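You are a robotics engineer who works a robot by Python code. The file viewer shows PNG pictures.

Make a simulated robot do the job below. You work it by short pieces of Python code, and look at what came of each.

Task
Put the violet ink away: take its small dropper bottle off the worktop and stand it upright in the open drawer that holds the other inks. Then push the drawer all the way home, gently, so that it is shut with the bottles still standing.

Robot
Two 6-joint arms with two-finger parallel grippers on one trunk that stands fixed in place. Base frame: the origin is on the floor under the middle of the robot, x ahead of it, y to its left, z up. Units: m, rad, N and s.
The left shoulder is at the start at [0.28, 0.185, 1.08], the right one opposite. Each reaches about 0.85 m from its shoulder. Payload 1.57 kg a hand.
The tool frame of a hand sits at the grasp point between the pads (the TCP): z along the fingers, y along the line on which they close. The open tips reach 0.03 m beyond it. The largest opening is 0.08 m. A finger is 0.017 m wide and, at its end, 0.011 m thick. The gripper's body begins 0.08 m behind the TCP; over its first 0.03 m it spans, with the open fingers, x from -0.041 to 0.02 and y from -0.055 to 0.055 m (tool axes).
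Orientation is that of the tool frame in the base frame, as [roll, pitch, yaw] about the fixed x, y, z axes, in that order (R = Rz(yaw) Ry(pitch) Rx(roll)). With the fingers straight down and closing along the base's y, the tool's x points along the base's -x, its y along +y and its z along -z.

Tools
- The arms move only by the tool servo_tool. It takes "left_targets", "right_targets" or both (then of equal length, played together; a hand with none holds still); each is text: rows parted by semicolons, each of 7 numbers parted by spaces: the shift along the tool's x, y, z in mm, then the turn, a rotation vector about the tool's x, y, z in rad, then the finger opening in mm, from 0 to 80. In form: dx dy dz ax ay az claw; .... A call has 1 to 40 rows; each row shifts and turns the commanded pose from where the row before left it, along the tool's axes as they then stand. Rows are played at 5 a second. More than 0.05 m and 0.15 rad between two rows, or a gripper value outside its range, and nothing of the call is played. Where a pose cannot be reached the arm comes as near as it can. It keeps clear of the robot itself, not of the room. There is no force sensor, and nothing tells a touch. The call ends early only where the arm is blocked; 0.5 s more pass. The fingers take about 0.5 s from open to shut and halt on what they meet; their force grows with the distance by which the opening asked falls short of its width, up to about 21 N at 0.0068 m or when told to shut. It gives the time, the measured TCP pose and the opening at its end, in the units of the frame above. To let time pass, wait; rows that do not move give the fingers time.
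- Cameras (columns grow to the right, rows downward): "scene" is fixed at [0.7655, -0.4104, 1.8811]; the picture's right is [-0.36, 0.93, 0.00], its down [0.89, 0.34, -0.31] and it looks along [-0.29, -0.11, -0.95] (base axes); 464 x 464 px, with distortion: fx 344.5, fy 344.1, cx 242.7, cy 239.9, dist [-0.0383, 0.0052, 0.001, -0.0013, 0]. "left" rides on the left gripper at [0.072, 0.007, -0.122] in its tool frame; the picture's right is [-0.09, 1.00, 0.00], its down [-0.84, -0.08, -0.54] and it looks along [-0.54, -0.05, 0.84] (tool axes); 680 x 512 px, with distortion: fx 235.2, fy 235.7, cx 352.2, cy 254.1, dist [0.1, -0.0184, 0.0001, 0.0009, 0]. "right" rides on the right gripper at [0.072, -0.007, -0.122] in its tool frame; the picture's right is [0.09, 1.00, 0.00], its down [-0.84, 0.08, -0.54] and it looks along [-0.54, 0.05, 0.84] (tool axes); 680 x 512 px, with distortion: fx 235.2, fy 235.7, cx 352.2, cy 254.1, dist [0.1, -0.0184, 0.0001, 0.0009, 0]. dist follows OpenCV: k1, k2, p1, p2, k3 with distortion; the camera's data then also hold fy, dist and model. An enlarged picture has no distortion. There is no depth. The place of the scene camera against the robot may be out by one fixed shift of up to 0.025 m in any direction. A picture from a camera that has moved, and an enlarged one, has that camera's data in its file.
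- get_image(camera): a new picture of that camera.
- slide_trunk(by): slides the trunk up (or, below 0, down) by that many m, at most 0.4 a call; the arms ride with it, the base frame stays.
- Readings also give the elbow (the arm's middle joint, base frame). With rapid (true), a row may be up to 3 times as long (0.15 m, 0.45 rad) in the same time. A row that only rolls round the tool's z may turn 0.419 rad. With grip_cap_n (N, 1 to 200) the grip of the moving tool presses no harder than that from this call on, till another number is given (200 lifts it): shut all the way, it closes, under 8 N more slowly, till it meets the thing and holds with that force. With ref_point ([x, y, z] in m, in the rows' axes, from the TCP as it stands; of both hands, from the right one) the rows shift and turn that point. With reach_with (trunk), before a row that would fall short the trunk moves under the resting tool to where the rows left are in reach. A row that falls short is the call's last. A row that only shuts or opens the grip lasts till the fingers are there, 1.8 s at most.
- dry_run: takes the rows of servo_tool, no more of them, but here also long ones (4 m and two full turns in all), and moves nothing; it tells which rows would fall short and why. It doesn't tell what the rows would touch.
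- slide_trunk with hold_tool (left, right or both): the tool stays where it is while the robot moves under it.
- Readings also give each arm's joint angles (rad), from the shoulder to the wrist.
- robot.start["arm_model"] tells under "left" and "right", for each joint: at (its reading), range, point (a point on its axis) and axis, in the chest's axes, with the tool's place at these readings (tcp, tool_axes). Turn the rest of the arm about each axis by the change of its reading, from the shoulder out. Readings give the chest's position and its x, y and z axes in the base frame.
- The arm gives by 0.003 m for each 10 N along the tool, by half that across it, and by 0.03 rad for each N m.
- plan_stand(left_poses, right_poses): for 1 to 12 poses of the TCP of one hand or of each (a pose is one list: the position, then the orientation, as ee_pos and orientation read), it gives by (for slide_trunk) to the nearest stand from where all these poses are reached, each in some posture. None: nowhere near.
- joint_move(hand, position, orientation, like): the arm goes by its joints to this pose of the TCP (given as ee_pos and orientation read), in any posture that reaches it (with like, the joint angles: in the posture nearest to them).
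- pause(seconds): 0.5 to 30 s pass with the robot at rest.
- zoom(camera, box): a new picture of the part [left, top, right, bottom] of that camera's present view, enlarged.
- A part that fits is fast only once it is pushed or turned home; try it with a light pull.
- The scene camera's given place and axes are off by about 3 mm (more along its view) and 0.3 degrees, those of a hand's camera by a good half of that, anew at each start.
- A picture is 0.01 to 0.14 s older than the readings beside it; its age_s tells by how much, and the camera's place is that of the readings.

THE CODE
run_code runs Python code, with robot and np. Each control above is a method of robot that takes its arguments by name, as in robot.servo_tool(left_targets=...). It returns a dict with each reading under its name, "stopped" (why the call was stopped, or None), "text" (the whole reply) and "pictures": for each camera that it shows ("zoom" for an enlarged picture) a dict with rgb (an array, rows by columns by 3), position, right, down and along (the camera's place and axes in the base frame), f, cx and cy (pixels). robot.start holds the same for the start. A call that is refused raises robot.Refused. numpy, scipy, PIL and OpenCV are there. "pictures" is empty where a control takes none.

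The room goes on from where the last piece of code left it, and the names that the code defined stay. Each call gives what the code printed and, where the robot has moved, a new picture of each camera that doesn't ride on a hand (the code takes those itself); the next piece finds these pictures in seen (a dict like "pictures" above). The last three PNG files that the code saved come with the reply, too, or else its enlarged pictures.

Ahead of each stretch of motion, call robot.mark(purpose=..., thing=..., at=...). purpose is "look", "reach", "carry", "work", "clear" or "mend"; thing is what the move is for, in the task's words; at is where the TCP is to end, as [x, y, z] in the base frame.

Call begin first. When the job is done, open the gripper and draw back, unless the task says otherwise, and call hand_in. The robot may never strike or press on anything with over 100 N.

Request:
begin()

```text
The code runs in /workdir/runs/start0.
time: 0.0
left_ee_pos: [0.5977, -0.114, 1.2394]
left_orientation: [-3.141, 0.0, 3.141]
left_grip_width: 0.0798
left_joint angles: [-0.756, 0.394, 0.0, 0.967, 0.0, 1.778, 0.756]
left_elbow: [0.3947, 0.0738, 1.3735]
right_ee_pos: [0.3632, -0.4595, 1.2297]
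right_orientation: [3.142, 0.0, 3.141]
right_grip_width: 0.0798
right_joint angles: [1.278, -0.119, 0.0, 1.662, 0.0, 1.6, -1.278]
right_elbow: [0.2778, -0.18, 1.4098]
trunk travel left (down, up): [-0.675, 0.315]
chest position: [0.2804, 0.0003, 1.0803]
chest axes: [[1.0, 0.0, -0.0001], [0.0, 1.0, 0.0001], [0.0001, -0.0001, 1.0]]
at 0 s; pictures: scene
```

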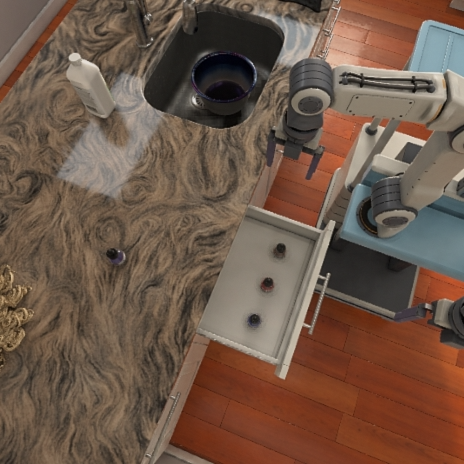

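```python
import json, numpy as np
from PIL import Image
print(robot.start.keys())
print(robot.start['text'])
print(robot.start['arm_model'])
s=robot.start['pictures']['scene']
print({k:v for k,v in s.items() if k!='rgb'})
Image.fromarray(s['rgb']).resize((1392,1392),Image.LANCZOS).save('scene.png')
L0=robot.get_image(camera='left')['pictures']['left']
R0=robot.get_image(camera='right')['pictures']['right']
Image.fromarray(L0['rgb']).resize((1360,1024),Image.LANCZOS).save('L0.png')
Image.fromarray(R0['rgb']).resize((1360,1024),Image.LANCZOS).save('R0.png')
print({k:v for k,v in L0.items() if k!='rgb'})
print({k:v for k,v in R0.items() if k!='rgb'})
```

```text
dict_keys(['stopped', 'text', 'time', 'left_ee_pos', 'left_orientation', 'left_grip_width', 'left_joint angles', 'left_elbow', 'right_ee_pos', 'right_orientation', 'right_grip_width', 'right_joint angles', 'right_elbow', 'trunk travel left (down, up)', 'chest position', 'chest axes', 'pictures', 'arm_model'])
time: 0.0
left_ee_pos: [0.5977, -0.114, 1.2394]
left_orientation: [-3.141, 0.0, 3.141]
left_grip_width: 0.0798
left_joint angles: [-0.756, 0.394, 0.0, 0.967, 0.0, 1.778, 0.756]
left_elbow: [0.3947, 0.0738, 1.3735]
right_ee_pos: [0.3632, -0.4595, 1.2297]
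right_orientation: [3.142, 0.0, 3.141]
right_grip_width: 0.0798
right_joint angles: [1.278, -0.119, 0.0, 1.662, 0.0, 1.6, -1.278]
right_elbow: [0.2778, -0.18, 1.4098]
trunk travel left (down, up): [-0.675, 0.315]
chest position: [0.2804, 0.0003, 1.0803]
chest axes: [[1.0, 0.0, -0.0001], [0.0, 1.0, 0.0001], [0.0001, -0.0001, 1.0]]
{'left': {'at': [-0.75538, 0.39514, 0.0, 0.96709, -0.00017, 1.77901, 0.75503], 'range': [[-1.95477, 1.95477], [-0.31416, 2.70526], [0.0, 0.0], [0.03491, 2.56563], [-2.86234, 2.86234], [-2.00713, 2.00713], [-3.00197, 3.00197]], 'point': [[-0.0001, 0.1851, -0.0999], [-0.0001, 0.1851, 0.0001], [0.0275, 0.1591, 0.0911], [0.1158, 0.0759, 0.2897], [0.1769, 0.0184, 0.3438], [0.318, -0.1144, 0.3849], [0.3181, -0.1145, 0.3149]], 'axis': [[-0.0001, 0.0001, 1.0], [0.6855, 0.7281, 0.0], [0.0, 0.0, 0.0], [0.6855, 0.7281, 0.0], [-0.7122, 0.6706, -0.2073], [0.6855, 0.7281, 0.0002], [-0.0006, 0.0003, 1.0]], 'slides': [False, False, False, False, False, False, False], 'tcp': [0.3182, -0.1145, 0.1599], 'tool_axes': [[-1.0, 0.0002, -0.0006], [0.0002, 1.0, -0.0003], [0.0006, -0.0003, -1.0]]}, 'right': {'at': [1.27723, -0.11921, 0.0, 1.66086, -0.00017, 1.59994, -1.27706], 'range': [[-1.95477, 1.95477], [-0.31416, 2.70526], [0.0, 0.0], [0.03491, 2.56563], [-2.86234, 2.86234], [-2.00713, 2.00713], [-3.00197, 3.00197]], 'point': [[-0.0001, -0.1849, -0.0999], [-0.0001, -0.1849, 0.0001], [-0.0035, -0.1737, 0.098], [-0.0012, -0.1813, 0.3306], [0.0255, -0.2695, 0.3688], [0.0828, -0.4591, 0.3746], [0.0828, -0.4591, 0.3046]], 'axis': [[0.0001, -0.0001, -1.0], [0.9572, 0.2894, 0.0], [0.0, 0.0, 0.0], [0.9572, 0.2894, 0.0], [0.2893, -0.9568, 0.0292], [0.9572, 0.2894, -0.0001], [-0.0001, -0.0001, -1.0]], 'slides': [False, False, False, False, False, False, False], 'tcp': [0.0828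, -0.4591, 0.1496], 'tool_axes': [[-1.0, 0.0001, 0.0001], [0.0001, 1.0, -0.0001], [-0.0001, -0.0001, -1.0]]}}
{'position': array([ 0.7655, -0.4104,  1.8811]), 'right': array([-0.3622,  0.9321,  0.    ]), 'down': array([ 0.886 ,  0.3443, -0.3105]), 'along': array([-0.2894, -0.1125, -0.9506]), 'f': 344.5, 'cx': 242.7, 'cy': 239.9, 'fy': 344.1, 'dist': array([-0.0383,  0.0052,  0.001 , -0.0013,  0.    ]), 'model': 'radial', 'age_s': 0.108}
{'position': array([ 0.5267, -0.1093,  1.3609]), 'right': array([ 9.300e-02,  9.956e-01, -8.000e-04]), 'down': array([ 0.8365, -0.0777,  0.5424]), 'along': array([ 0.54  , -0.0512, -0.8401]), 'f': 235.2, 'cx': 352.2, 'cy': 254.1, 'fy': 235.7, 'dist': array([ 0.1   , -0.0184,  0.0001,  0.0009,  0.    ]), 'model': 'radial', 'age_s': 0.03}
{'position': array([ 0.2907, -0.4651,  1.3513]), 'right': array([-9.240e-02,  9.958e-01, -1.000e-04]), 'down': array([0.8361, 0.0777, 0.543 ]), 'along': array([ 0.5407,  0.05  , -0.8397]), 'f': 235.2, 'cx': 352.2, 'cy': 254.1, 'fy': 235.7, 'dist': array([ 0.1   , -0.0184,  0.0001,  0.0009,  0.    ]), 'model': 'radial', 'age_s': 0.038}
at 0 s; pictures: scene.png, L0.png, R0.png
```

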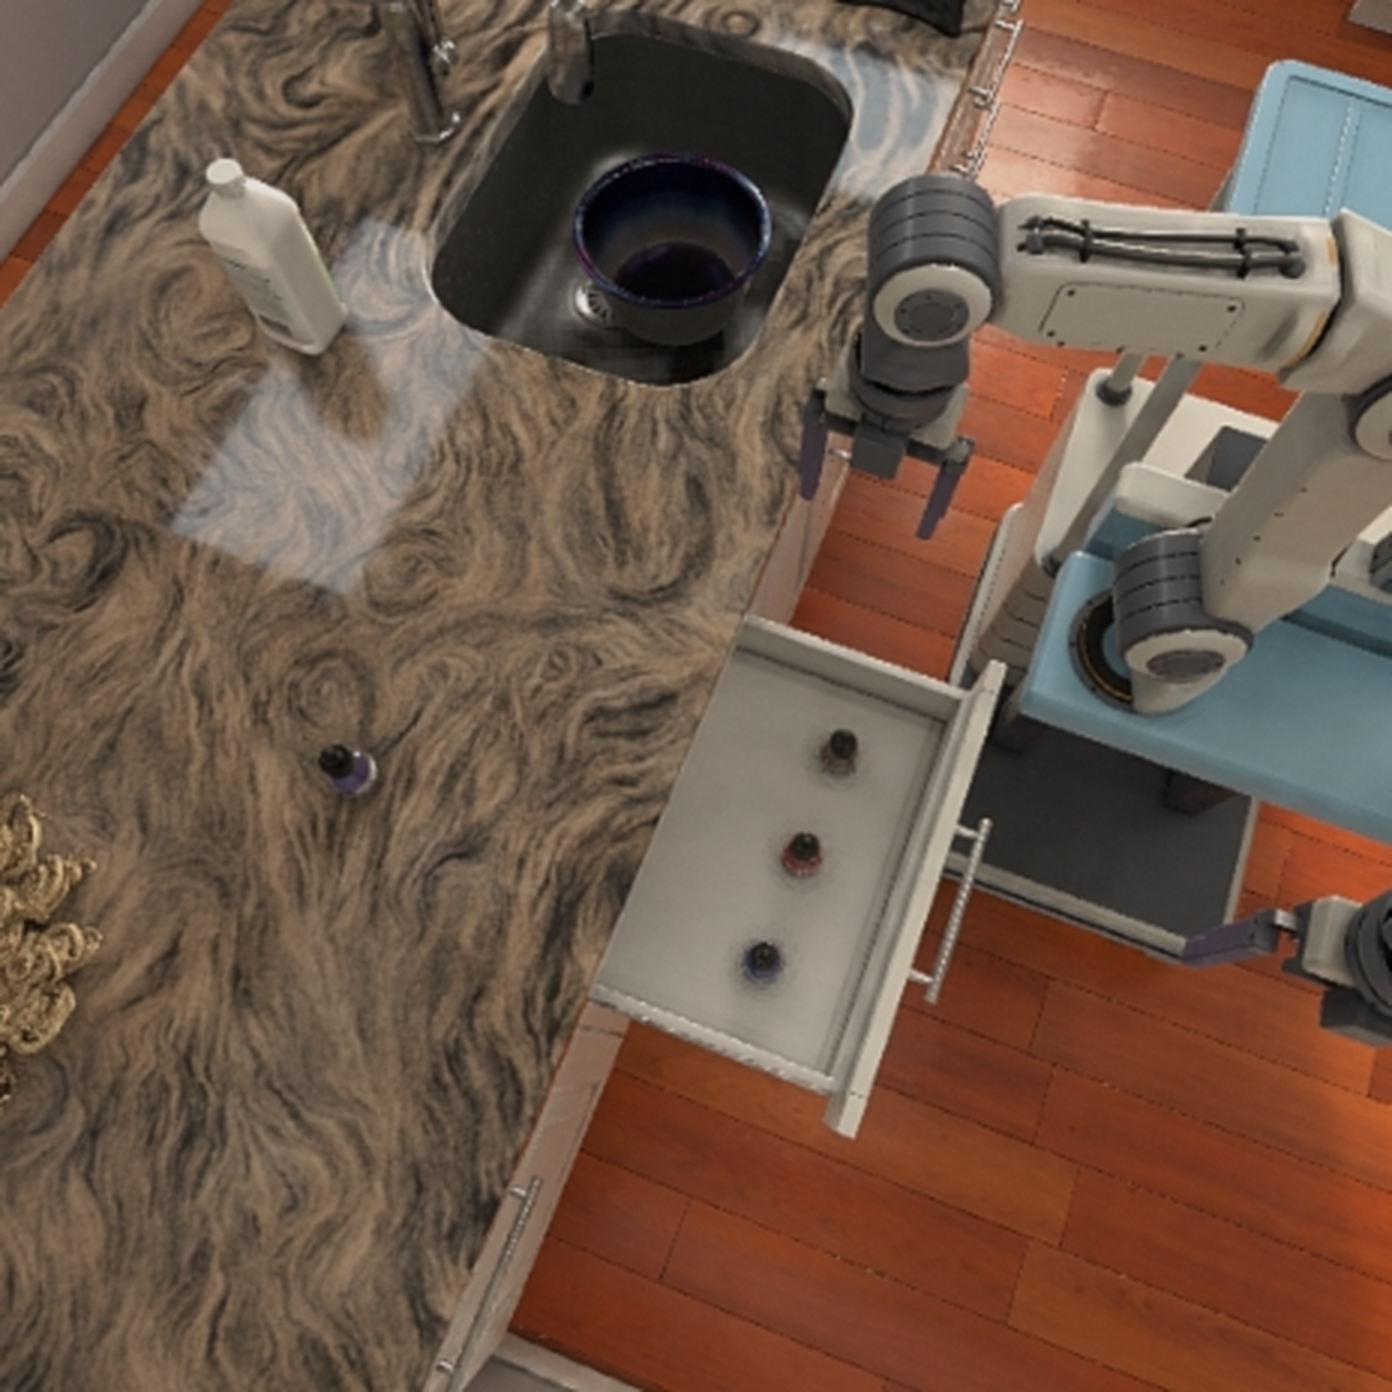

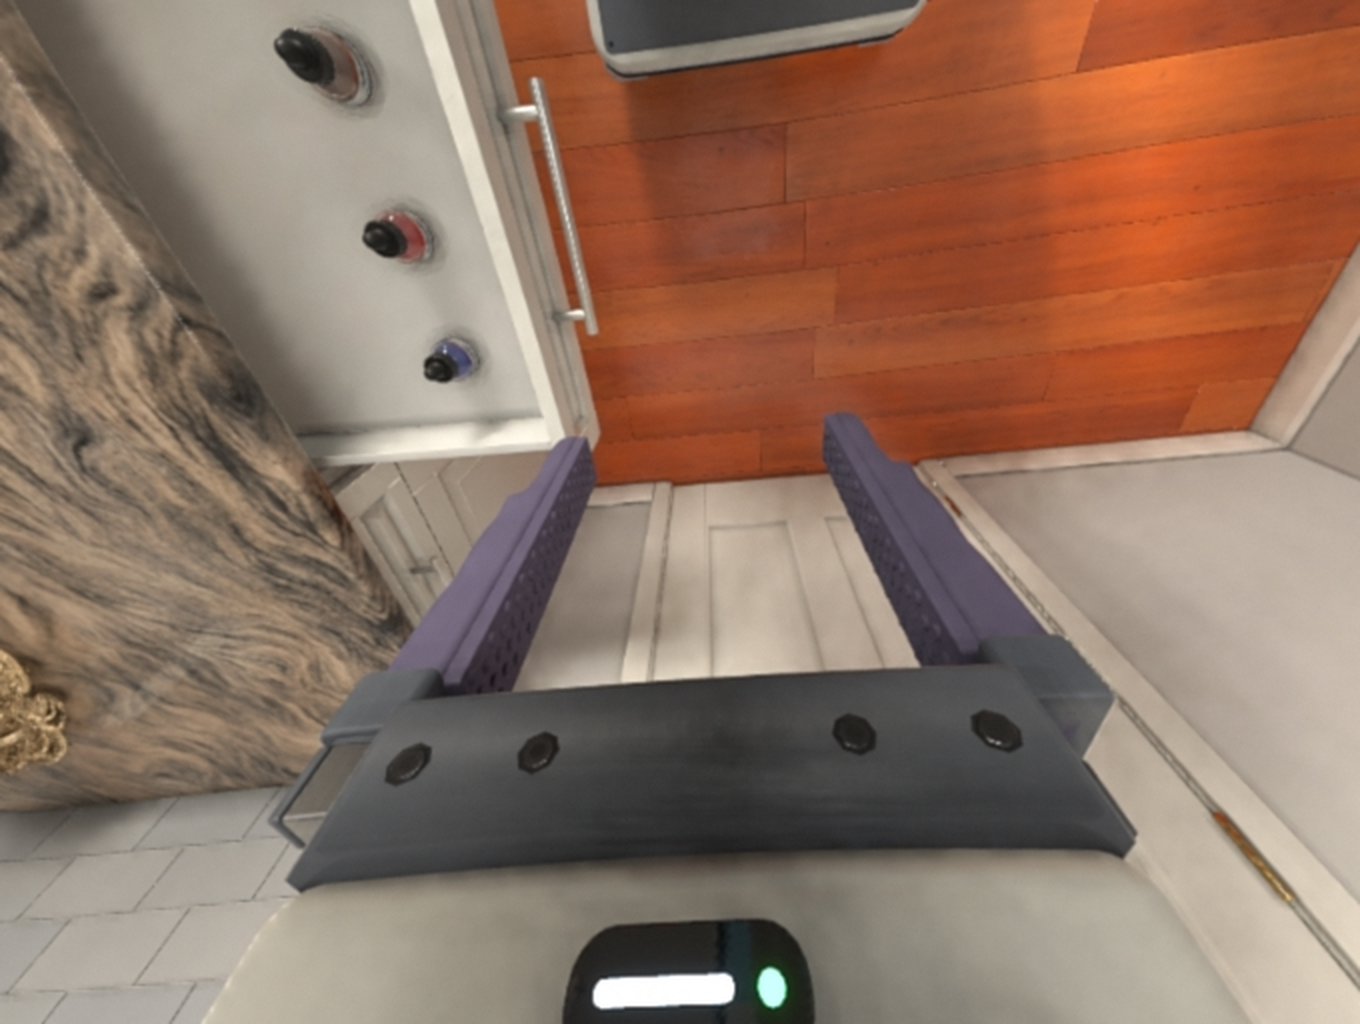

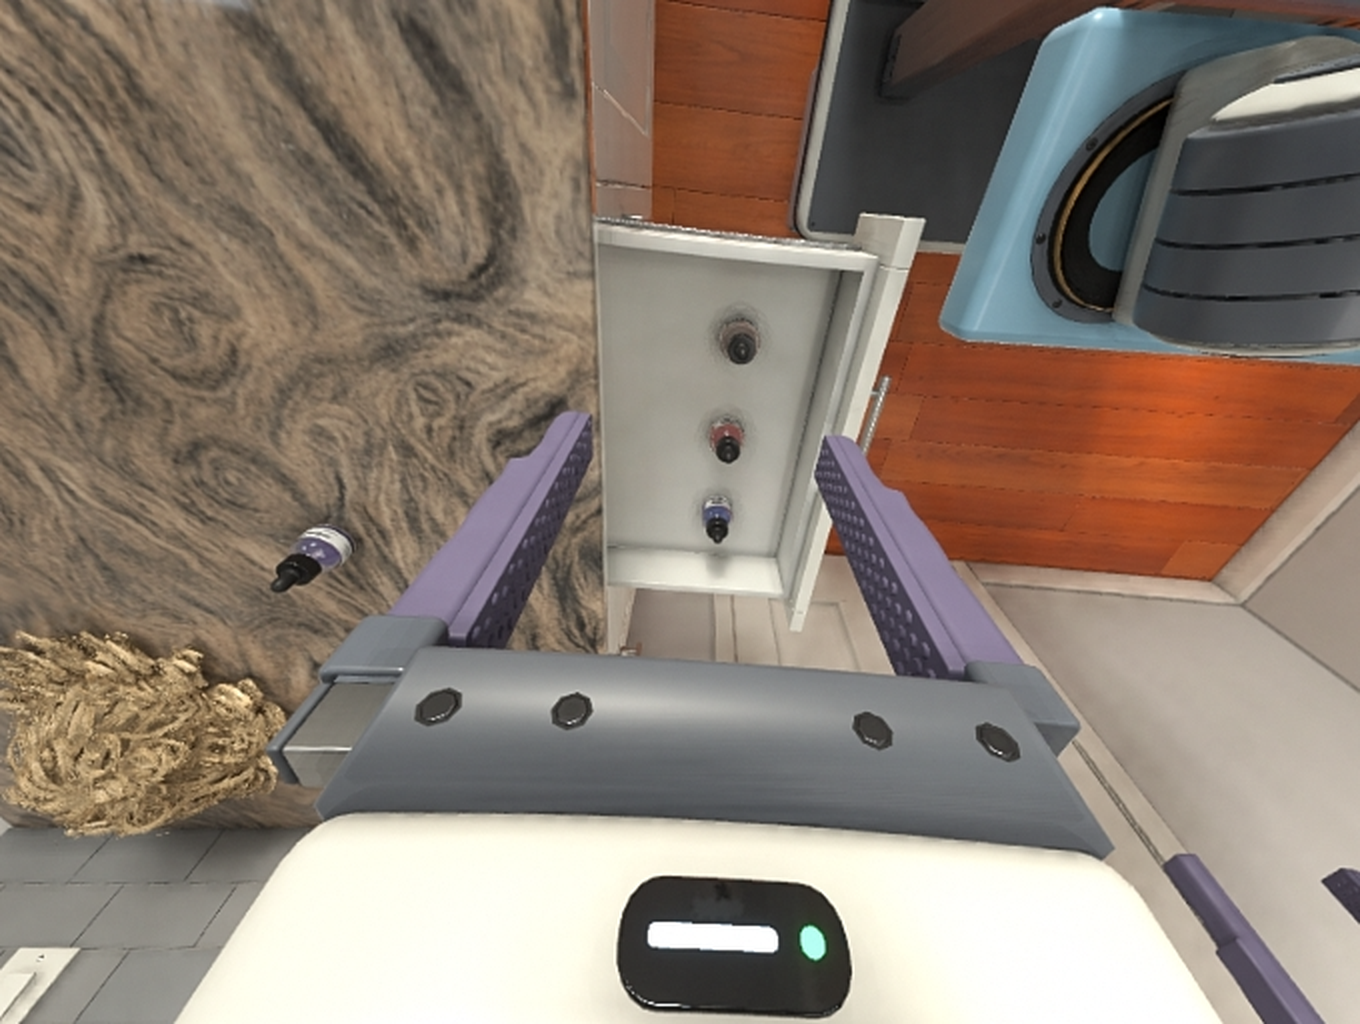

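```python
import cv2
def zoom(cam,box,name=None):
    p=robot.zoom(camera=cam,box=box)['pictures']['zoom']
    if name: Image.fromarray(p['rgb']).save(name)
    print(name,p['rgb'].shape,{k:v for k,v in p.items() if k!='rgb'})
    return p
zs=zoom('scene',[76,216,156,296],'zs.png')
zr=zoom('right',[110,230,210,330],'zr.png')
zsd=zoom('scene',[185,195,345,395],'zsd.png')
```

```text
zs.png (464, 464, 3) {'position': array([ 0.7655, -0.4104,  1.8811]), 'right': array([-0.3622,  0.9321,  0.    ]), 'down': array([ 0.886 ,  0.3443, -0.3105]), 'along': array([-0.2894, -0.1125, -0.9506]), 'f': 1971.4, 'cx': 960.9, 'cy': 139.4, 'age_s': 0.108}
zr.png (513, 680, 3) {'position': array([ 0.2907, -0.4651,  1.3513]), 'right': array([-9.240e-02,  9.958e-01, -1.000e-04]), 'down': array([0.8361, 0.0777, 0.543 ]), 'along': array([ 0.5407,  0.05  , -0.8397]), 'f': 1254.9, 'cx': 1306.7, 'cy': 124.2, 'age_s': 0.038}
zsd.png (464, 464, 3) {'position': array([ 0.7655, -0.4104,  1.8811]), 'right': array([-0.3622,  0.9321,  0.    ]), 'down': array([ 0.886 ,  0.3443, -0.3105]), 'along': array([-0.2894, -0.1125, -0.9506]), 'f': 790.6, 'cx': 179.7, 'cy': 103.7, 'age_s': 0.108}
at 0 s; pictures: zs.png, zr.png, zsd.png
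```

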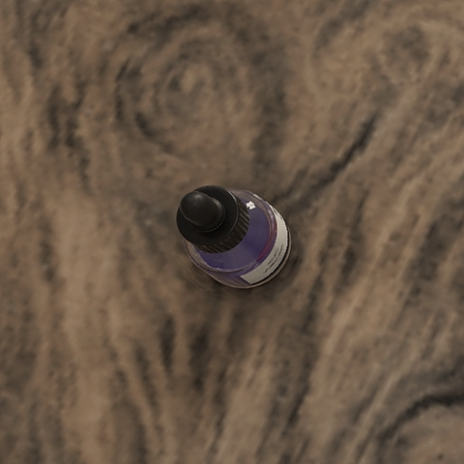

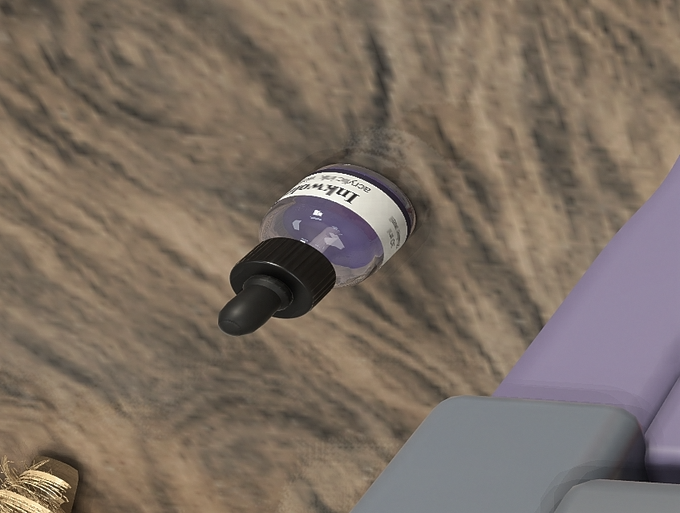

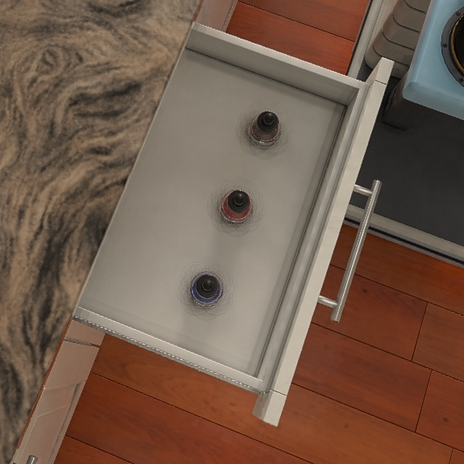

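```python
zrd=zoom('right',[280,90,480,330],'zrd.png')
zld=zoom('left',[110,0,330,250],'zld.png')
zsd2=zoom('scene',[225,230,325,330],'zsd2.png')
```

```text
zrd.png (513, 680, 3) {'position': array([ 0.2907, -0.4651,  1.3513]), 'right': array([-9.240e-02,  9.958e-01, -1.000e-04]), 'down': array([0.8361, 0.0777, 0.543 ]), 'along': array([ 0.5407,  0.05  , -0.8397]), 'f': 520.1, 'cx': 281.8, 'cy': 347.4, 'age_s': 0.038}
zld.png (513, 680, 3) {'position': array([ 0.5267, -0.1093,  1.3609]), 'right': array([ 9.300e-02,  9.956e-01, -8.000e-04]), 'down': array([ 0.8365, -0.0777,  0.5424]), 'along': array([ 0.54  , -0.0512, -0.8401]), 'f': 523.2, 'cx': 613.8, 'cy': 521.6, 'age_s': 0.03}
zsd2.png (464, 464, 3) {'position': array([ 0.7655, -0.4104,  1.8811]), 'right': array([-0.3622,  0.9321,  0.    ]), 'down': array([ 0.886 ,  0.3443, -0.3105]), 'along': array([-0.2894, -0.1125, -0.9506]), 'f': 1589.4, 'cx': 81.9, 'cy': 45.8, 'age_s': 0.108}
at 0 s; pictures: zrd.png, zld.png, zsd2.png
```

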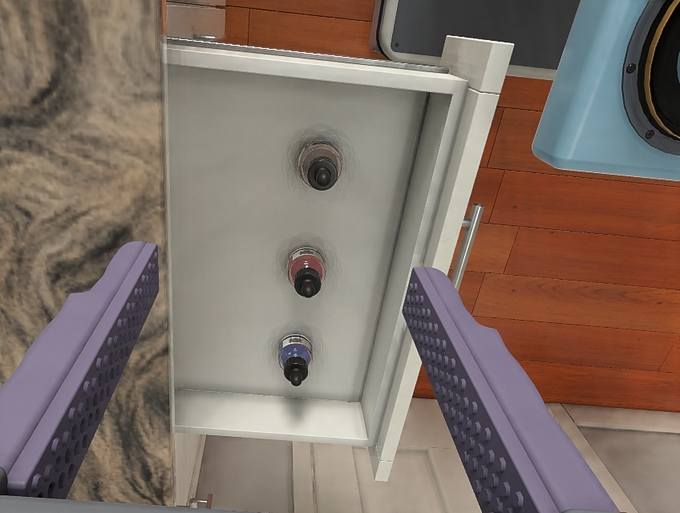

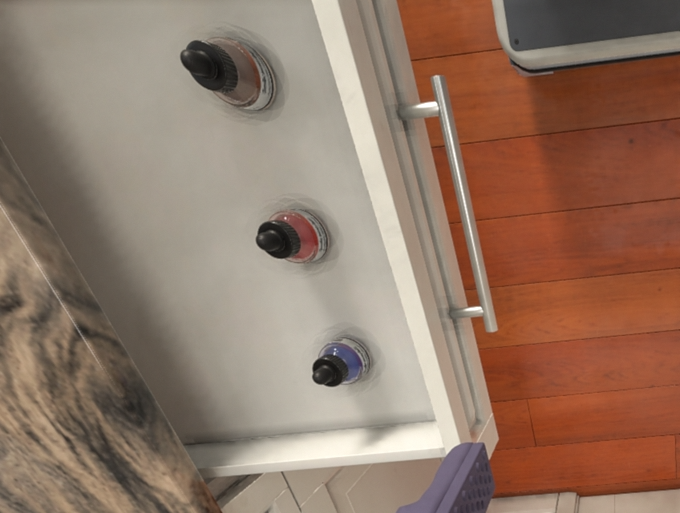

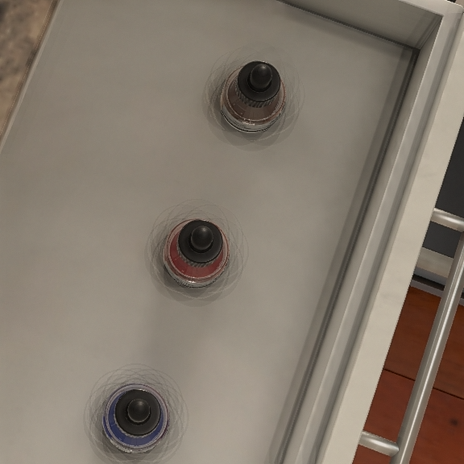

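```python
def ray(p,u,v):
    if 'dist' in p and p.get('dist') is not None:
        K=np.array([[p['f'],0,p['cx']],[0,p.get('fy',p['f']),p['cy']],[0,0,1]])
        x,y=cv2.undistortPoints(np.array([[[u,v]]],float),K,np.array(p['dist']))[0,0]
    else:
        x=(u-p['cx'])/p['f'];y=(v-p['cy'])/p['f']
    d=np.array(p['along'])+x*np.array(p['right'])+y*np.array(p['down'])
    return np.array(p['position'])+p.get('shift',0),d/np.linalg.norm(d)
def proj(p,X):
    X=np.atleast_2d(X)-(np.array(p['position'])+p.get('shift',0))
    c=np.stack([X@p['right'],X@p['down'],X@p['along']],1)
    if 'dist' in p and p.get('dist') is not None:
        K=np.array([[p['f'],0,p['cx']],[0,p.get('fy',p['f']),p['cy']],[0,0,1]])
        return cv2.projectPoints(c,np.zeros(3),np.zeros(3),K,np.array(p['dist']))[0][:,0]
    return np.stack([c[:,0]/c[:,2]*p['f']+p['cx'],c[:,1]/c[:,2]*p['f']+p['cy']],1)
def tri(*obs):
    A=np.zeros((3,3));b=np.zeros(3);rs=[]
    for p,u,v in obs:
        o,d=ray(p,u,v);M=np.eye(3)-np.outer(d,d);A+=M;b+=M@o;rs.append((o,M))
    X=np.linalg.solve(A,b)
    return X,[round(float(np.linalg.norm(M@(X-o)))*1000,1) for o,M in rs]
def onz(p,u,v,z):
    o,d=ray(p,u,v);return o+d*(z-o[2])/d[2]
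np.set_printoptions(precision=4,suppress=True)
pts={'brown tip':[(zrd,322,178),(zld,195,58),(zsd2,261,76)],
'red tip':[(zrd,309,289),(zld,268,240),(zsd2,202,236)],
'blue tip':[(zrd,296,378),(zld,322,374),(zsd2,138,411)],
'handle end near':[(zrd,479,206),(zld,437,77),(zsd,377,182)],
'front far top outer':[(zrd,387,481),(zld,498,438),(zsd,276,426)],
}
for k,o in pts.items():
    X,e=tri(*o[:2]);oo,d=ray(*o[2]);off=(X-oo)-d*((X-oo)@d)
    print(k,X,e,'scene off',off, tri(*o))
print(tri((zr,234,321),(zs,197,207)))
print(tri((zr,364,213),(zs,250,247)))
```

```text
brown tip [ 0.4198 -0.414   0.8457] [0.9, 0.9] scene off [-0.0058 -0.0026  0.0019] (array([ 0.4217, -0.4133,  0.8428]), [1.0, 3.4, 3.9])
red tip [ 0.5392 -0.4129  0.8456] [0.4, 0.4] scene off [-0.0051 -0.0016  0.0011] (array([ 0.5413, -0.4127,  0.8428]), [1.0, 2.5, 2.9])
blue tip [ 0.6583 -0.4136  0.845 ] [0.6, 0.6] scene off [-0.0072 -0.0027  0.0007] (array([ 0.6619, -0.4132,  0.841 ]), [0.3, 3.8, 4.0])
handle end near [ 0.4419 -0.2443  0.815 ] [0.0, 0.0] scene off [-0.0059 -0.0017  0.0015] (array([ 0.4437, -0.2433,  0.8113]), [1.0, 3.0, 3.5])
front far top outer [ 0.7539 -0.2676  0.8779] [31.3, 31.3] scene off [-0.0374  0.011   0.0005] (array([ 0.779 , -0.27  ,  0.8508]), [27.7, 39.3, 14.0])
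(array([ 0.6537, -0.8432,  0.9864]), [2.8, 2.8])
(array([ 0.6548, -0.8405,  0.9154]), [1.1, 1.1])
at 0 s; pictures: none, as the robot has not moved
```

```python
def zoomup(cam,box,name,k=2):
    p=robot.zoom(camera=cam,box=box)['pictures']['zoom']
    im=Image.fromarray(p['rgb']); im.resize((im.width*k,im.height*k),Image.LANCZOS).save(name)
    q=dict(p); q['rgb']=np.array(im.resize((im.width*k,im.height*k),Image.LANCZOS)); q['f']=p['f']*k; q['cx']=(p['cx']+.5)*k-.5; q['cy']=(p['cy']+.5)*k-.5
    return q
a1=zoomup('right',[125,252,190,304],'a1.png')
a2=zoomup('scene',[96,236,136,276],'a2.png')
a3=zoomup('scene',[255,115,335,195],'a3.png')
```

```text
at 0 s; pictures: a1.png, a2.png, a3.png
```

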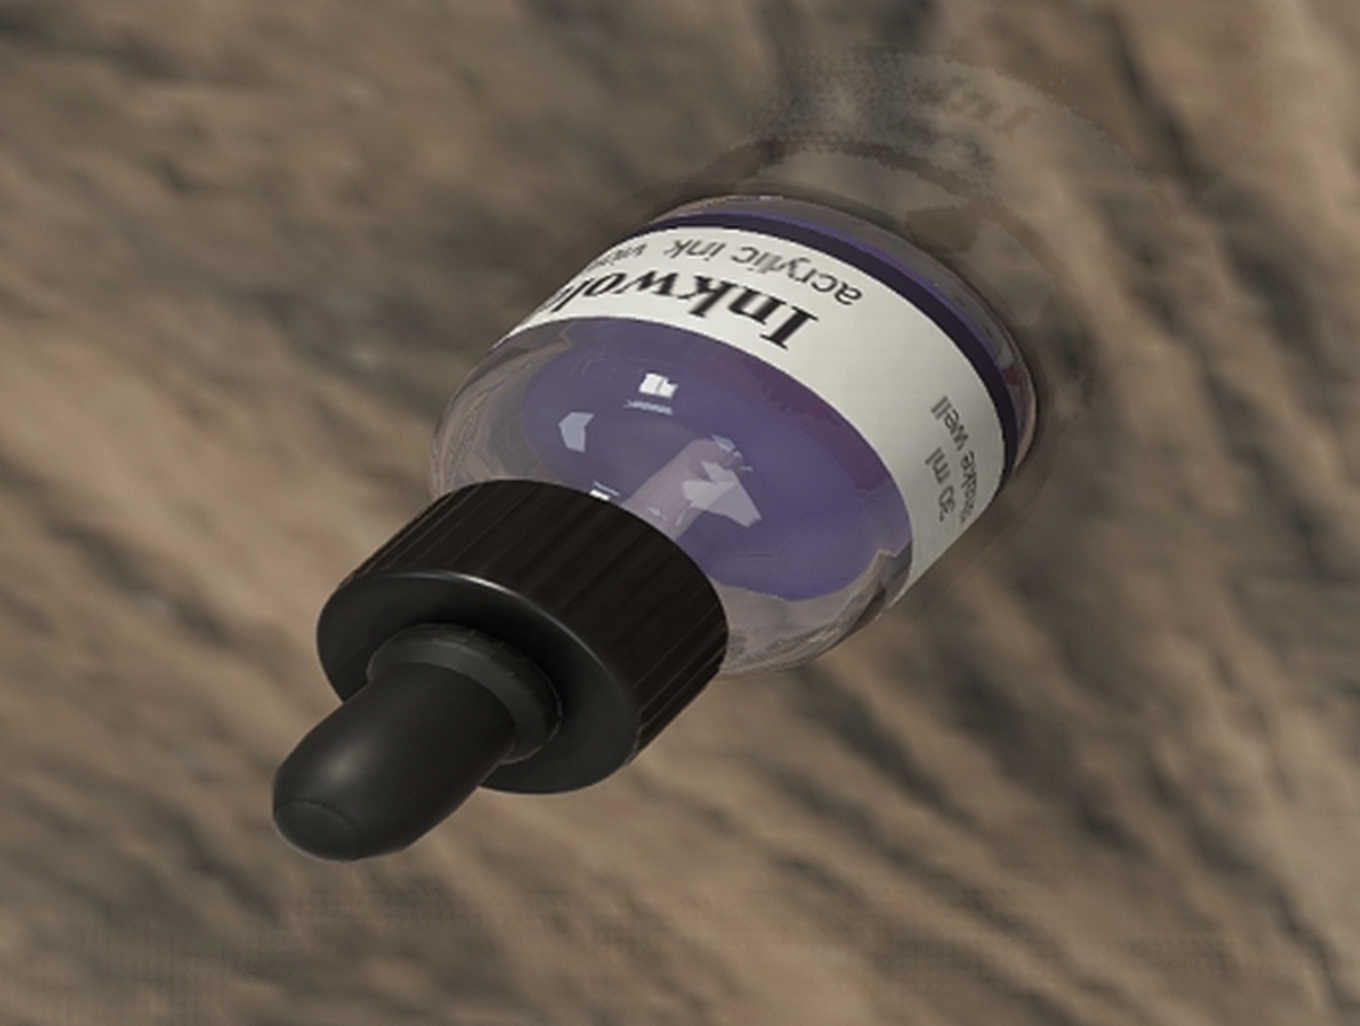

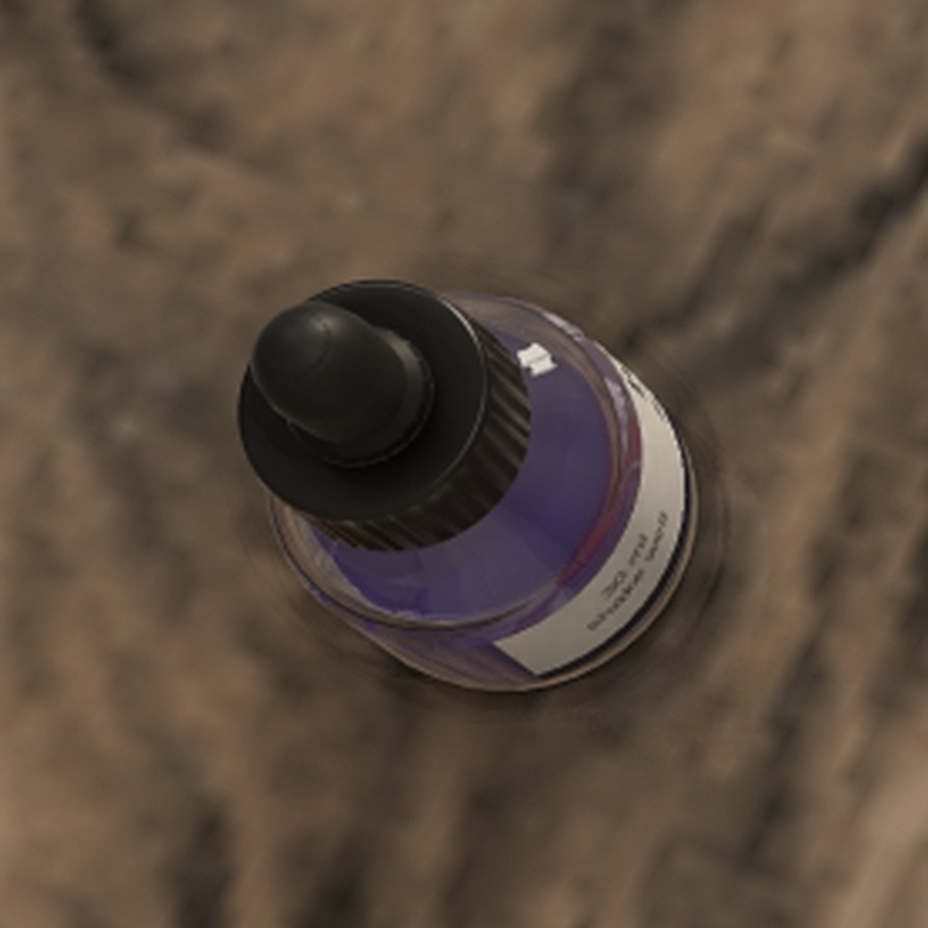

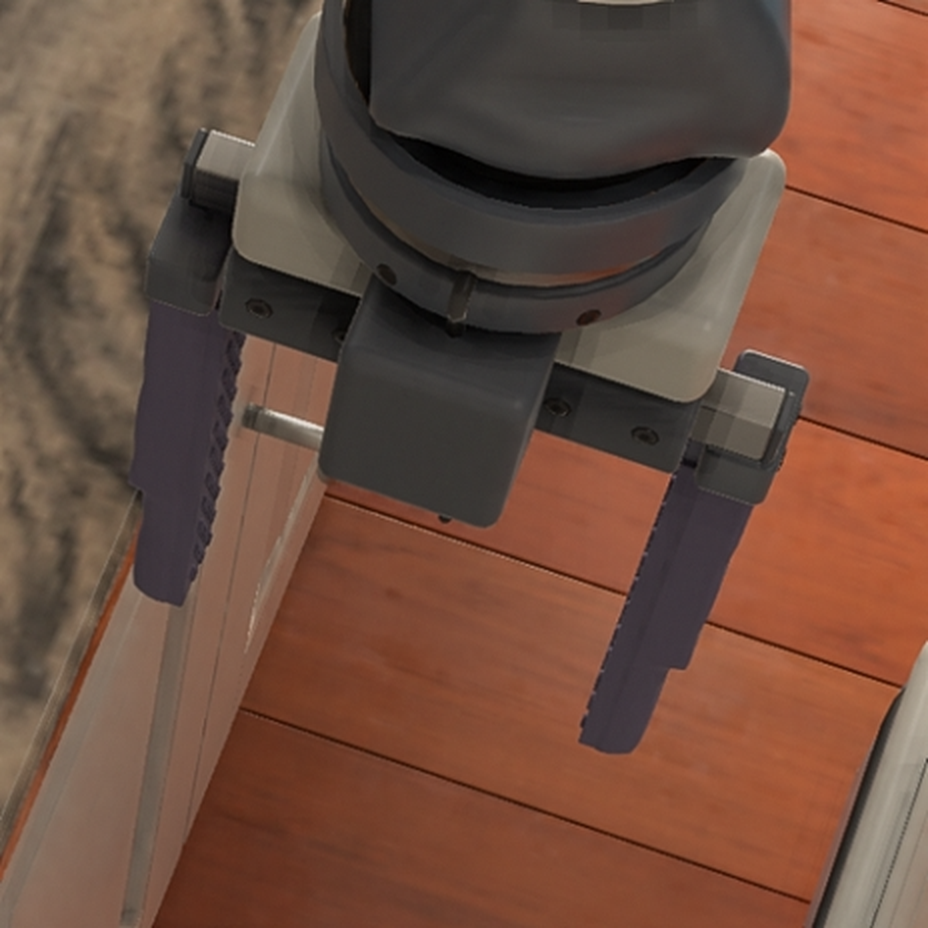

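```python
print(proj(a3,[[0.3632+0.0085,-0.4995,1.1997],[0.3632+0.0085,-0.4195,1.1997]]),' seen (181,606),(580,745)')
from scipy.optimize import least_squares
def ortho(p,z,x0,x1,y0,y1,res=0.001):
    xs=np.arange(x0,x1,res);ys=np.arange(y0,y1,res)
    Xg,Yg=np.meshgrid(xs,ys,indexing='ij')
    P=np.stack([Xg.ravel(),Yg.ravel(),np.full(Xg.size,z)],1)
    uv=proj(p,P).reshape(len(xs),len(ys),2).astype(np.float32)
    return cv2.remap(p['rgb'],uv[...,0],uv[...,1],cv2.INTER_LINEAR)
b1=robot.zoom(camera='scene',box=[60,120,260,320])['pictures']['zoom']
b2=robot.zoom(camera='right',box=[40,40,310,280])['pictures']['zoom']
b3=robot.zoom(camera='left',box=[0,100,220,380])['pictures']['zoom']
b4=robot.zoom(camera='scene',box=[60,264,260,464])['pictures']['zoom']
def match(pa,pb,z,box,win=40,srch=20,step=40):
    A=cv2.cvtColor(ortho(pa,z,*box),cv2.COLOR_RGB2GRAY);B=cv2.cvtColor(ortho(pb,z,*box),cv2.COLOR_RGB2GRAY)
    out=[]
    for i in range(win+srch,A.shape[0]-win-srch,step):
        for j in range(win+srch,A.shape[1]-win-srch,step):
            t=A[i-win:i+win,j-win:j+win];S=B[i-win-srch:i+win+srch,j-win-srch:j+win+srch]
            if t.min()==0 or S.min()==0: continue
            r=cv2.matchTemplate(S,t,cv2.TM_CCOEFF_NORMED);_,m,_,loc=cv2.minMaxLoc(r)
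            if m<0.7 or min(loc)==0 or max(loc)>=2*srch: continue
            jj,ii=loc
            di=0.5*(r[ii-1,jj]-r[ii+1,jj])/(r[ii-1,jj]-2*r[ii,jj]+r[ii+1,jj]);dj=0.5*(r[ii,jj-1]-r[ii,jj+1])/(r[ii,jj-1]-2*r[ii,jj]+r[ii,jj+1])
            Pa=np.array([box[0]+i*.001,box[2]+j*.001,z]);Pb=Pa+np.array([ii+di-srch,jj+dj-srch,0])*.001
            out.append((proj(pa,Pa)[0],proj(pb,Pb)[0],m))
    return out
m1=match(b1,b2,0.91,(0.25,0.75,-0.95,-0.5),win=25,step=30)
m2=match(b4,b3,0.91,(0.5,1.1,-0.9,-0.5),win=25,step=30)
print(len(m1),len(m2))
for ua,ub,m in m1[::5]: print(tri((b1,*ua),(b2,*ub)),round(m,2))
for ua,ub,m in m2[::5]: print('L',tri((b4,*ua),(b3,*ub)),round(m,2))
```

```text
[[165.2705 585.7608]
 [553.5008 717.7348]]  seen (181,606),(580,745)
109 112
(array([ 0.294 , -0.6057,  0.9081]), [0.3, 0.3]) 1.0
(array([ 0.3237, -0.7863,  0.9075]), [0.4, 0.4]) 0.99
(array([ 0.3241, -0.6358,  0.9082]), [0.4, 0.4]) 0.99
(array([ 0.3538, -0.8164,  0.9076]), [0.4, 0.4]) 0.99
(array([ 0.3541, -0.666 ,  0.9081]), [0.5, 0.5]) 0.98
(array([ 0.3837, -0.8767,  0.9073]), [0.4, 0.4]) 0.98
(array([ 0.3841, -0.726 ,  0.9081]), [0.4, 0.4]) 0.97
(array([ 0.3844, -0.5758,  0.9086]), [0.5, 0.5]) 0.98
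(array([ 0.414 , -0.7863,  0.908 ]), [0.5, 0.5]) 0.98
(array([ 0.4143, -0.6359,  0.9086]), [0.6, 0.6]) 0.99
(array([ 0.444 , -0.8466,  0.9077]), [0.5, 0.5]) 1.0
(array([ 0.4443, -0.6961,  0.9086]), [0.7, 0.7]) 0.99
(array([ 0.474 , -0.9068,  0.9076]), [0.6, 0.6]) 0.93
(array([ 0.4743, -0.7562,  0.9084]), [0.7, 0.7]) 0.98
(array([ 0.4744, -0.6064,  0.9086]), [1.1, 1.1]) 0.86
(array([ 0.5042, -0.7864,  0.9084]), [0.8, 0.8]) 0.99
(array([ 0.5044, -0.6364,  0.9089]), [1.1, 1.1]) 0.9
(array([ 0.5343, -0.7865,  0.9084]), [0.8, 0.8]) 0.99
(array([ 0.5642, -0.9069,  0.9079]), [0.8, 0.8]) 0.98
(array([ 0.5644, -0.7564,  0.9088]), [0.9, 0.9]) 0.97
(array([ 0.5943, -0.8468,  0.9082]), [0.9, 0.9]) 0.99
(array([ 0.6243, -0.9068,  0.908 ]), [0.8, 0.8]) 0.9
L (array([ 0.6336, -0.6444,  0.9166]), [2.4, 2.4]) 0.99
L (array([ 0.6633, -0.6446,  0.9163]), [2.6, 2.6]) 0.99
L (array([ 0.6931, -0.6746,  0.916 ]), [2.6, 2.6]) 0.99
L (array([ 0.7229, -0.7045,  0.9156]), [2.6, 2.6]) 0.99
L (array([ 0.7526, -0.7644,  0.9151]), [2.7, 2.7]) 0.99
L (array([ 0.7526, -0.6152,  0.9158]), [2.9, 2.9]) 0.99
L (array([ 0.7824, -0.7048,  0.9153]), [2.8, 2.8]) 0.99
L (array([ 0.8123, -0.8244,  0.9146]), [2.8, 2.8]) 0.99
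L (array([ 0.8122, -0.6752,  0.9152]), [2.9, 2.9]) 0.98
L (array([ 0.8421, -0.8247,  0.9143]), [2.9, 2.9]) 0.99
L (array([ 0.842 , -0.6753,  0.915 ]), [3.1, 3.1]) 0.97
L (array([ 0.8721, -0.8247,  0.9142]), [2.8, 2.8]) 0.98
L (array([ 0.8718, -0.6755,  0.9148]), [3.1, 3.1]) 0.96
L (array([ 0.902 , -0.8248,  0.9141]), [2.9, 2.9]) 0.98
L (array([ 0.9018, -0.6756,  0.9147]), [3.1, 3.1]) 0.98
L (array([ 0.9317, -0.7952,  0.914 ]), [3.1, 3.1]) 0.93
L (array([ 0.9316, -0.6458,  0.9146]), [3.2, 3.2]) 0.99
L (array([ 0.9617, -0.7654,  0.9138]), [3.1, 3.1]) 0.91
L (array([ 0.9615, -0.6162,  0.9145]), [3.3, 3.3]) 0.98
L (array([ 0.9915, -0.7357,  0.9138]), [3.3, 3.3]) 0.98
L (array([ 0.9913, -0.5865,  0.9144]), [3.5, 3.5]) 0.95
L (array([ 1.0212, -0.6464,  0.914 ]), [3.6, 3.6]) 0.98
L (array([ 1.0511, -0.6764,  0.9136]), [3.6, 3.6]) 0.98
at 0 s; pictures: 014_zoom.png, 015_zoom.png, 016_zoom.png
```

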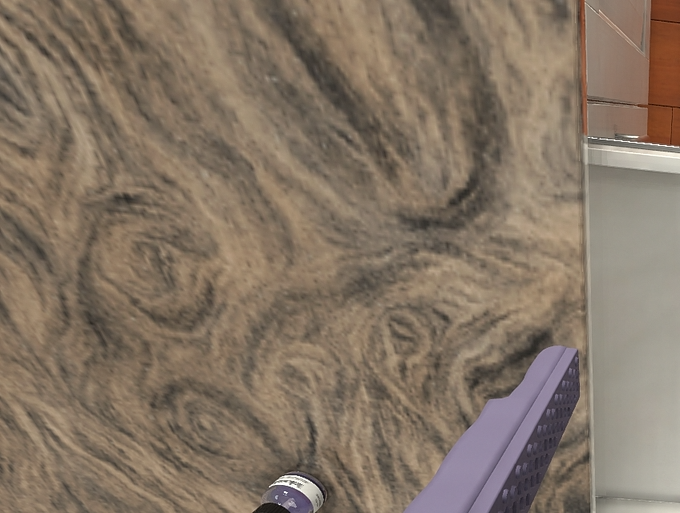

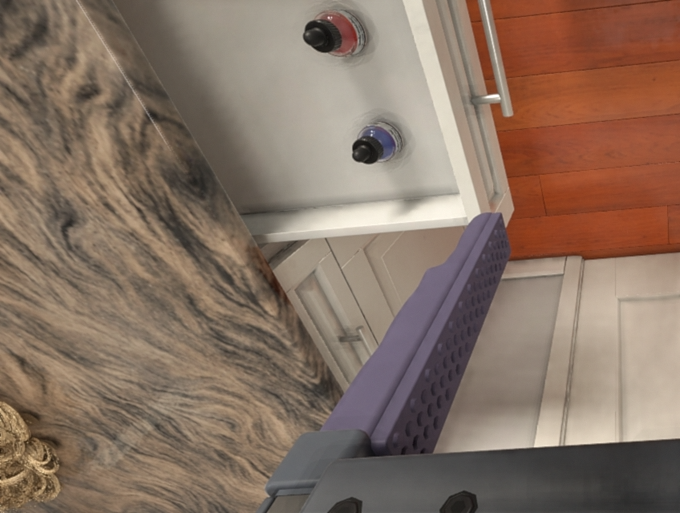

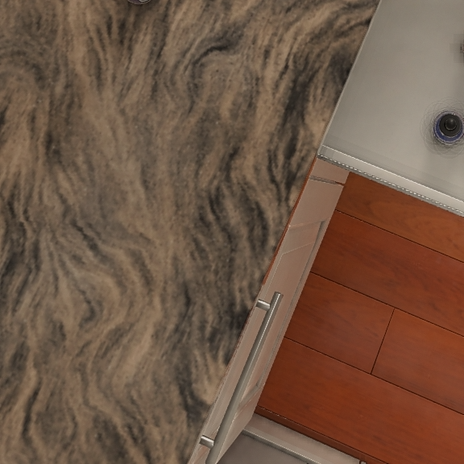

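```python
from scipy.spatial.transform import Rotation as Rot
def adj(p,c):
    q=dict(p);R=Rot.from_rotvec(c[3:6]).as_matrix()
    q['position']=np.array(p['position'])+c[:3]
    B=np.array([p['right'],p['down'],p['along']]).T
    U,_,Vt=np.linalg.svd(B);B=R@U@Vt
    q['right'],q['down'],q['along']=B.T
    return q
ptsl=[pts[k] for k in ['brown tip','red tip','blue tip','handle end near']]
def res(x):
    cs,cr,cl,z=x[:6],x[6:12],x[12:18],x[18]
    r=[]
    B1,B2,B3,B4=adj(b1,cs),adj(b2,cr),adj(b3,cl),adj(b4,cs)
    for ua,ub,m in m1[::2]:
        if m>0.95: r+=list((onz(B1,*ua,z)-onz(B2,*ub,z))[:2]/0.0005)
    for ua,ub,m in m2[::2]:
        if m>0.95: r+=list((onz(B4,*ua,z)-onz(B3,*ub,z))[:2]/0.0005)
    for o in ptsl:
        oo=[(adj(o[0][0],cr),*o[0][1:]),(adj(o[1][0],cl),*o[1][1:]),(adj(o[2][0],cs),*o[2][1:])]
        X,_=tri(*oo)
        for p,u,v in oo: r+=list((proj(p,X)[0]-[u,v])/2)
    r+=list((proj(adj(a3,cs),[[0.3632+0.007,-0.4995,1.1997],[0.3632+0.007,-0.4195,1.1997]])-[[181,606],[580,745]]).ravel()/10)
    r+=list(cs[:3]/0.015)+list(cs[3:]/0.004)+list(cr[:3]/0.0015)+list(cr[3:]/0.003)+list(cl[:3]/0.0015)+list(cl[3:]/0.003)
    return np.array(r)
x0=np.zeros(19);x0[18]=0.91
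sol=least_squares(res,x0,x_scale=0.001)
cs,cr,cl,ZW=sol.x[:6],sol.x[6:12],sol.x[12:18],sol.x[18]
print(cs,cr,cl,ZW,np.sqrt(np.mean(sol.fun**2)),sol.fun[-22:-18])
print(np.sqrt(np.diag(np.linalg.inv(sol.jac.T@sol.jac))))
for o in ptsl:
    print(tri((adj(o[0][0],cr),*o[0][1:]),(adj(o[1][0],cl),*o[1][1:]),(adj(o[2][0],cs),*o[2][1:])))
A1,A2=adj(a1,cr),adj(a2,cs)
print('tip',tri((A1,318,835),(A2,301,348)))
print('cap top',tri((A1,479,682),(A2,363,400)))
```

```text
[-0.0041 -0.0094 -0.0043  0.005   0.0022 -0.003 ] [-0.     -0.0011  0.001  -0.0024  0.0027  0.0023] [-0.0012  0.0001 -0.0002  0.0007 -0.0015 -0.0025] 0.9154892234812154 0.3057361098372325 [ 0.1541 -0.445  -0.6228 -1.0357]
[0.0025 0.0021 0.0029 0.0024 0.0021 0.0018 0.0012 0.001  0.0012 0.0016
 0.0014 0.0019 0.0011 0.0014 0.0011 0.0008 0.0009 0.0018 0.0023]
(array([ 0.4191, -0.4151,  0.8419]), [1.5, 1.9, 0.9])
(array([ 0.5385, -0.4144,  0.8429]), [0.3, 0.2, 0.4])
(array([ 0.6586, -0.4149,  0.8419]), [0.7, 1.3, 0.7])
(array([ 0.4411, -0.2449,  0.8101]), [0.5, 0.7, 0.9])
tip (array([ 0.6486, -0.8405,  0.9969]), [0.4, 0.4])
cap top (array([ 0.6488, -0.8413,  0.9737]), [0.1, 0.1])
at 0 s; pictures: none, as the robot has not moved
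```

```python
def circ(c,r,z,n=72):
    t=np.linspace(0,2*np.pi,n);return np.stack([c[0]+r*np.cos(t),c[1]+r*np.sin(t),np.full(n,z)],1)
def overlay(p,curves,name):
    im=p['rgb'].copy()
    for cv_,col in curves:
        cv2.polylines(im,[np.round(proj(p,cv_)*16).astype(np.int32)],False,col,1,cv2.LINE_AA,4)
    Image.fromarray(im).save(name)
bc=np.array([0.6488,-0.841])
def bottle(c,z0):
    return [(circ(c,0.0205,z0+0.001),(255,255,0)),(circ(c,0.0205,z0+0.032),(0,255,0)),(circ(c,0.0135,z0+0.0445),(255,0,0)),(circ(c,0.0135,z0+0.0582),(0,255,255)),(circ(c,0.002,z0+0.0814),(255,0,255))]
overlay(A1,bottle(bc,ZW),'o1.png');overlay(A2,bottle(bc,ZW),'o2.png')
d1=zoomup('left',[120,0,220,75],'d1.png')
```

```text
at 0 s; pictures: o1.png, o2.png, d1.png
```

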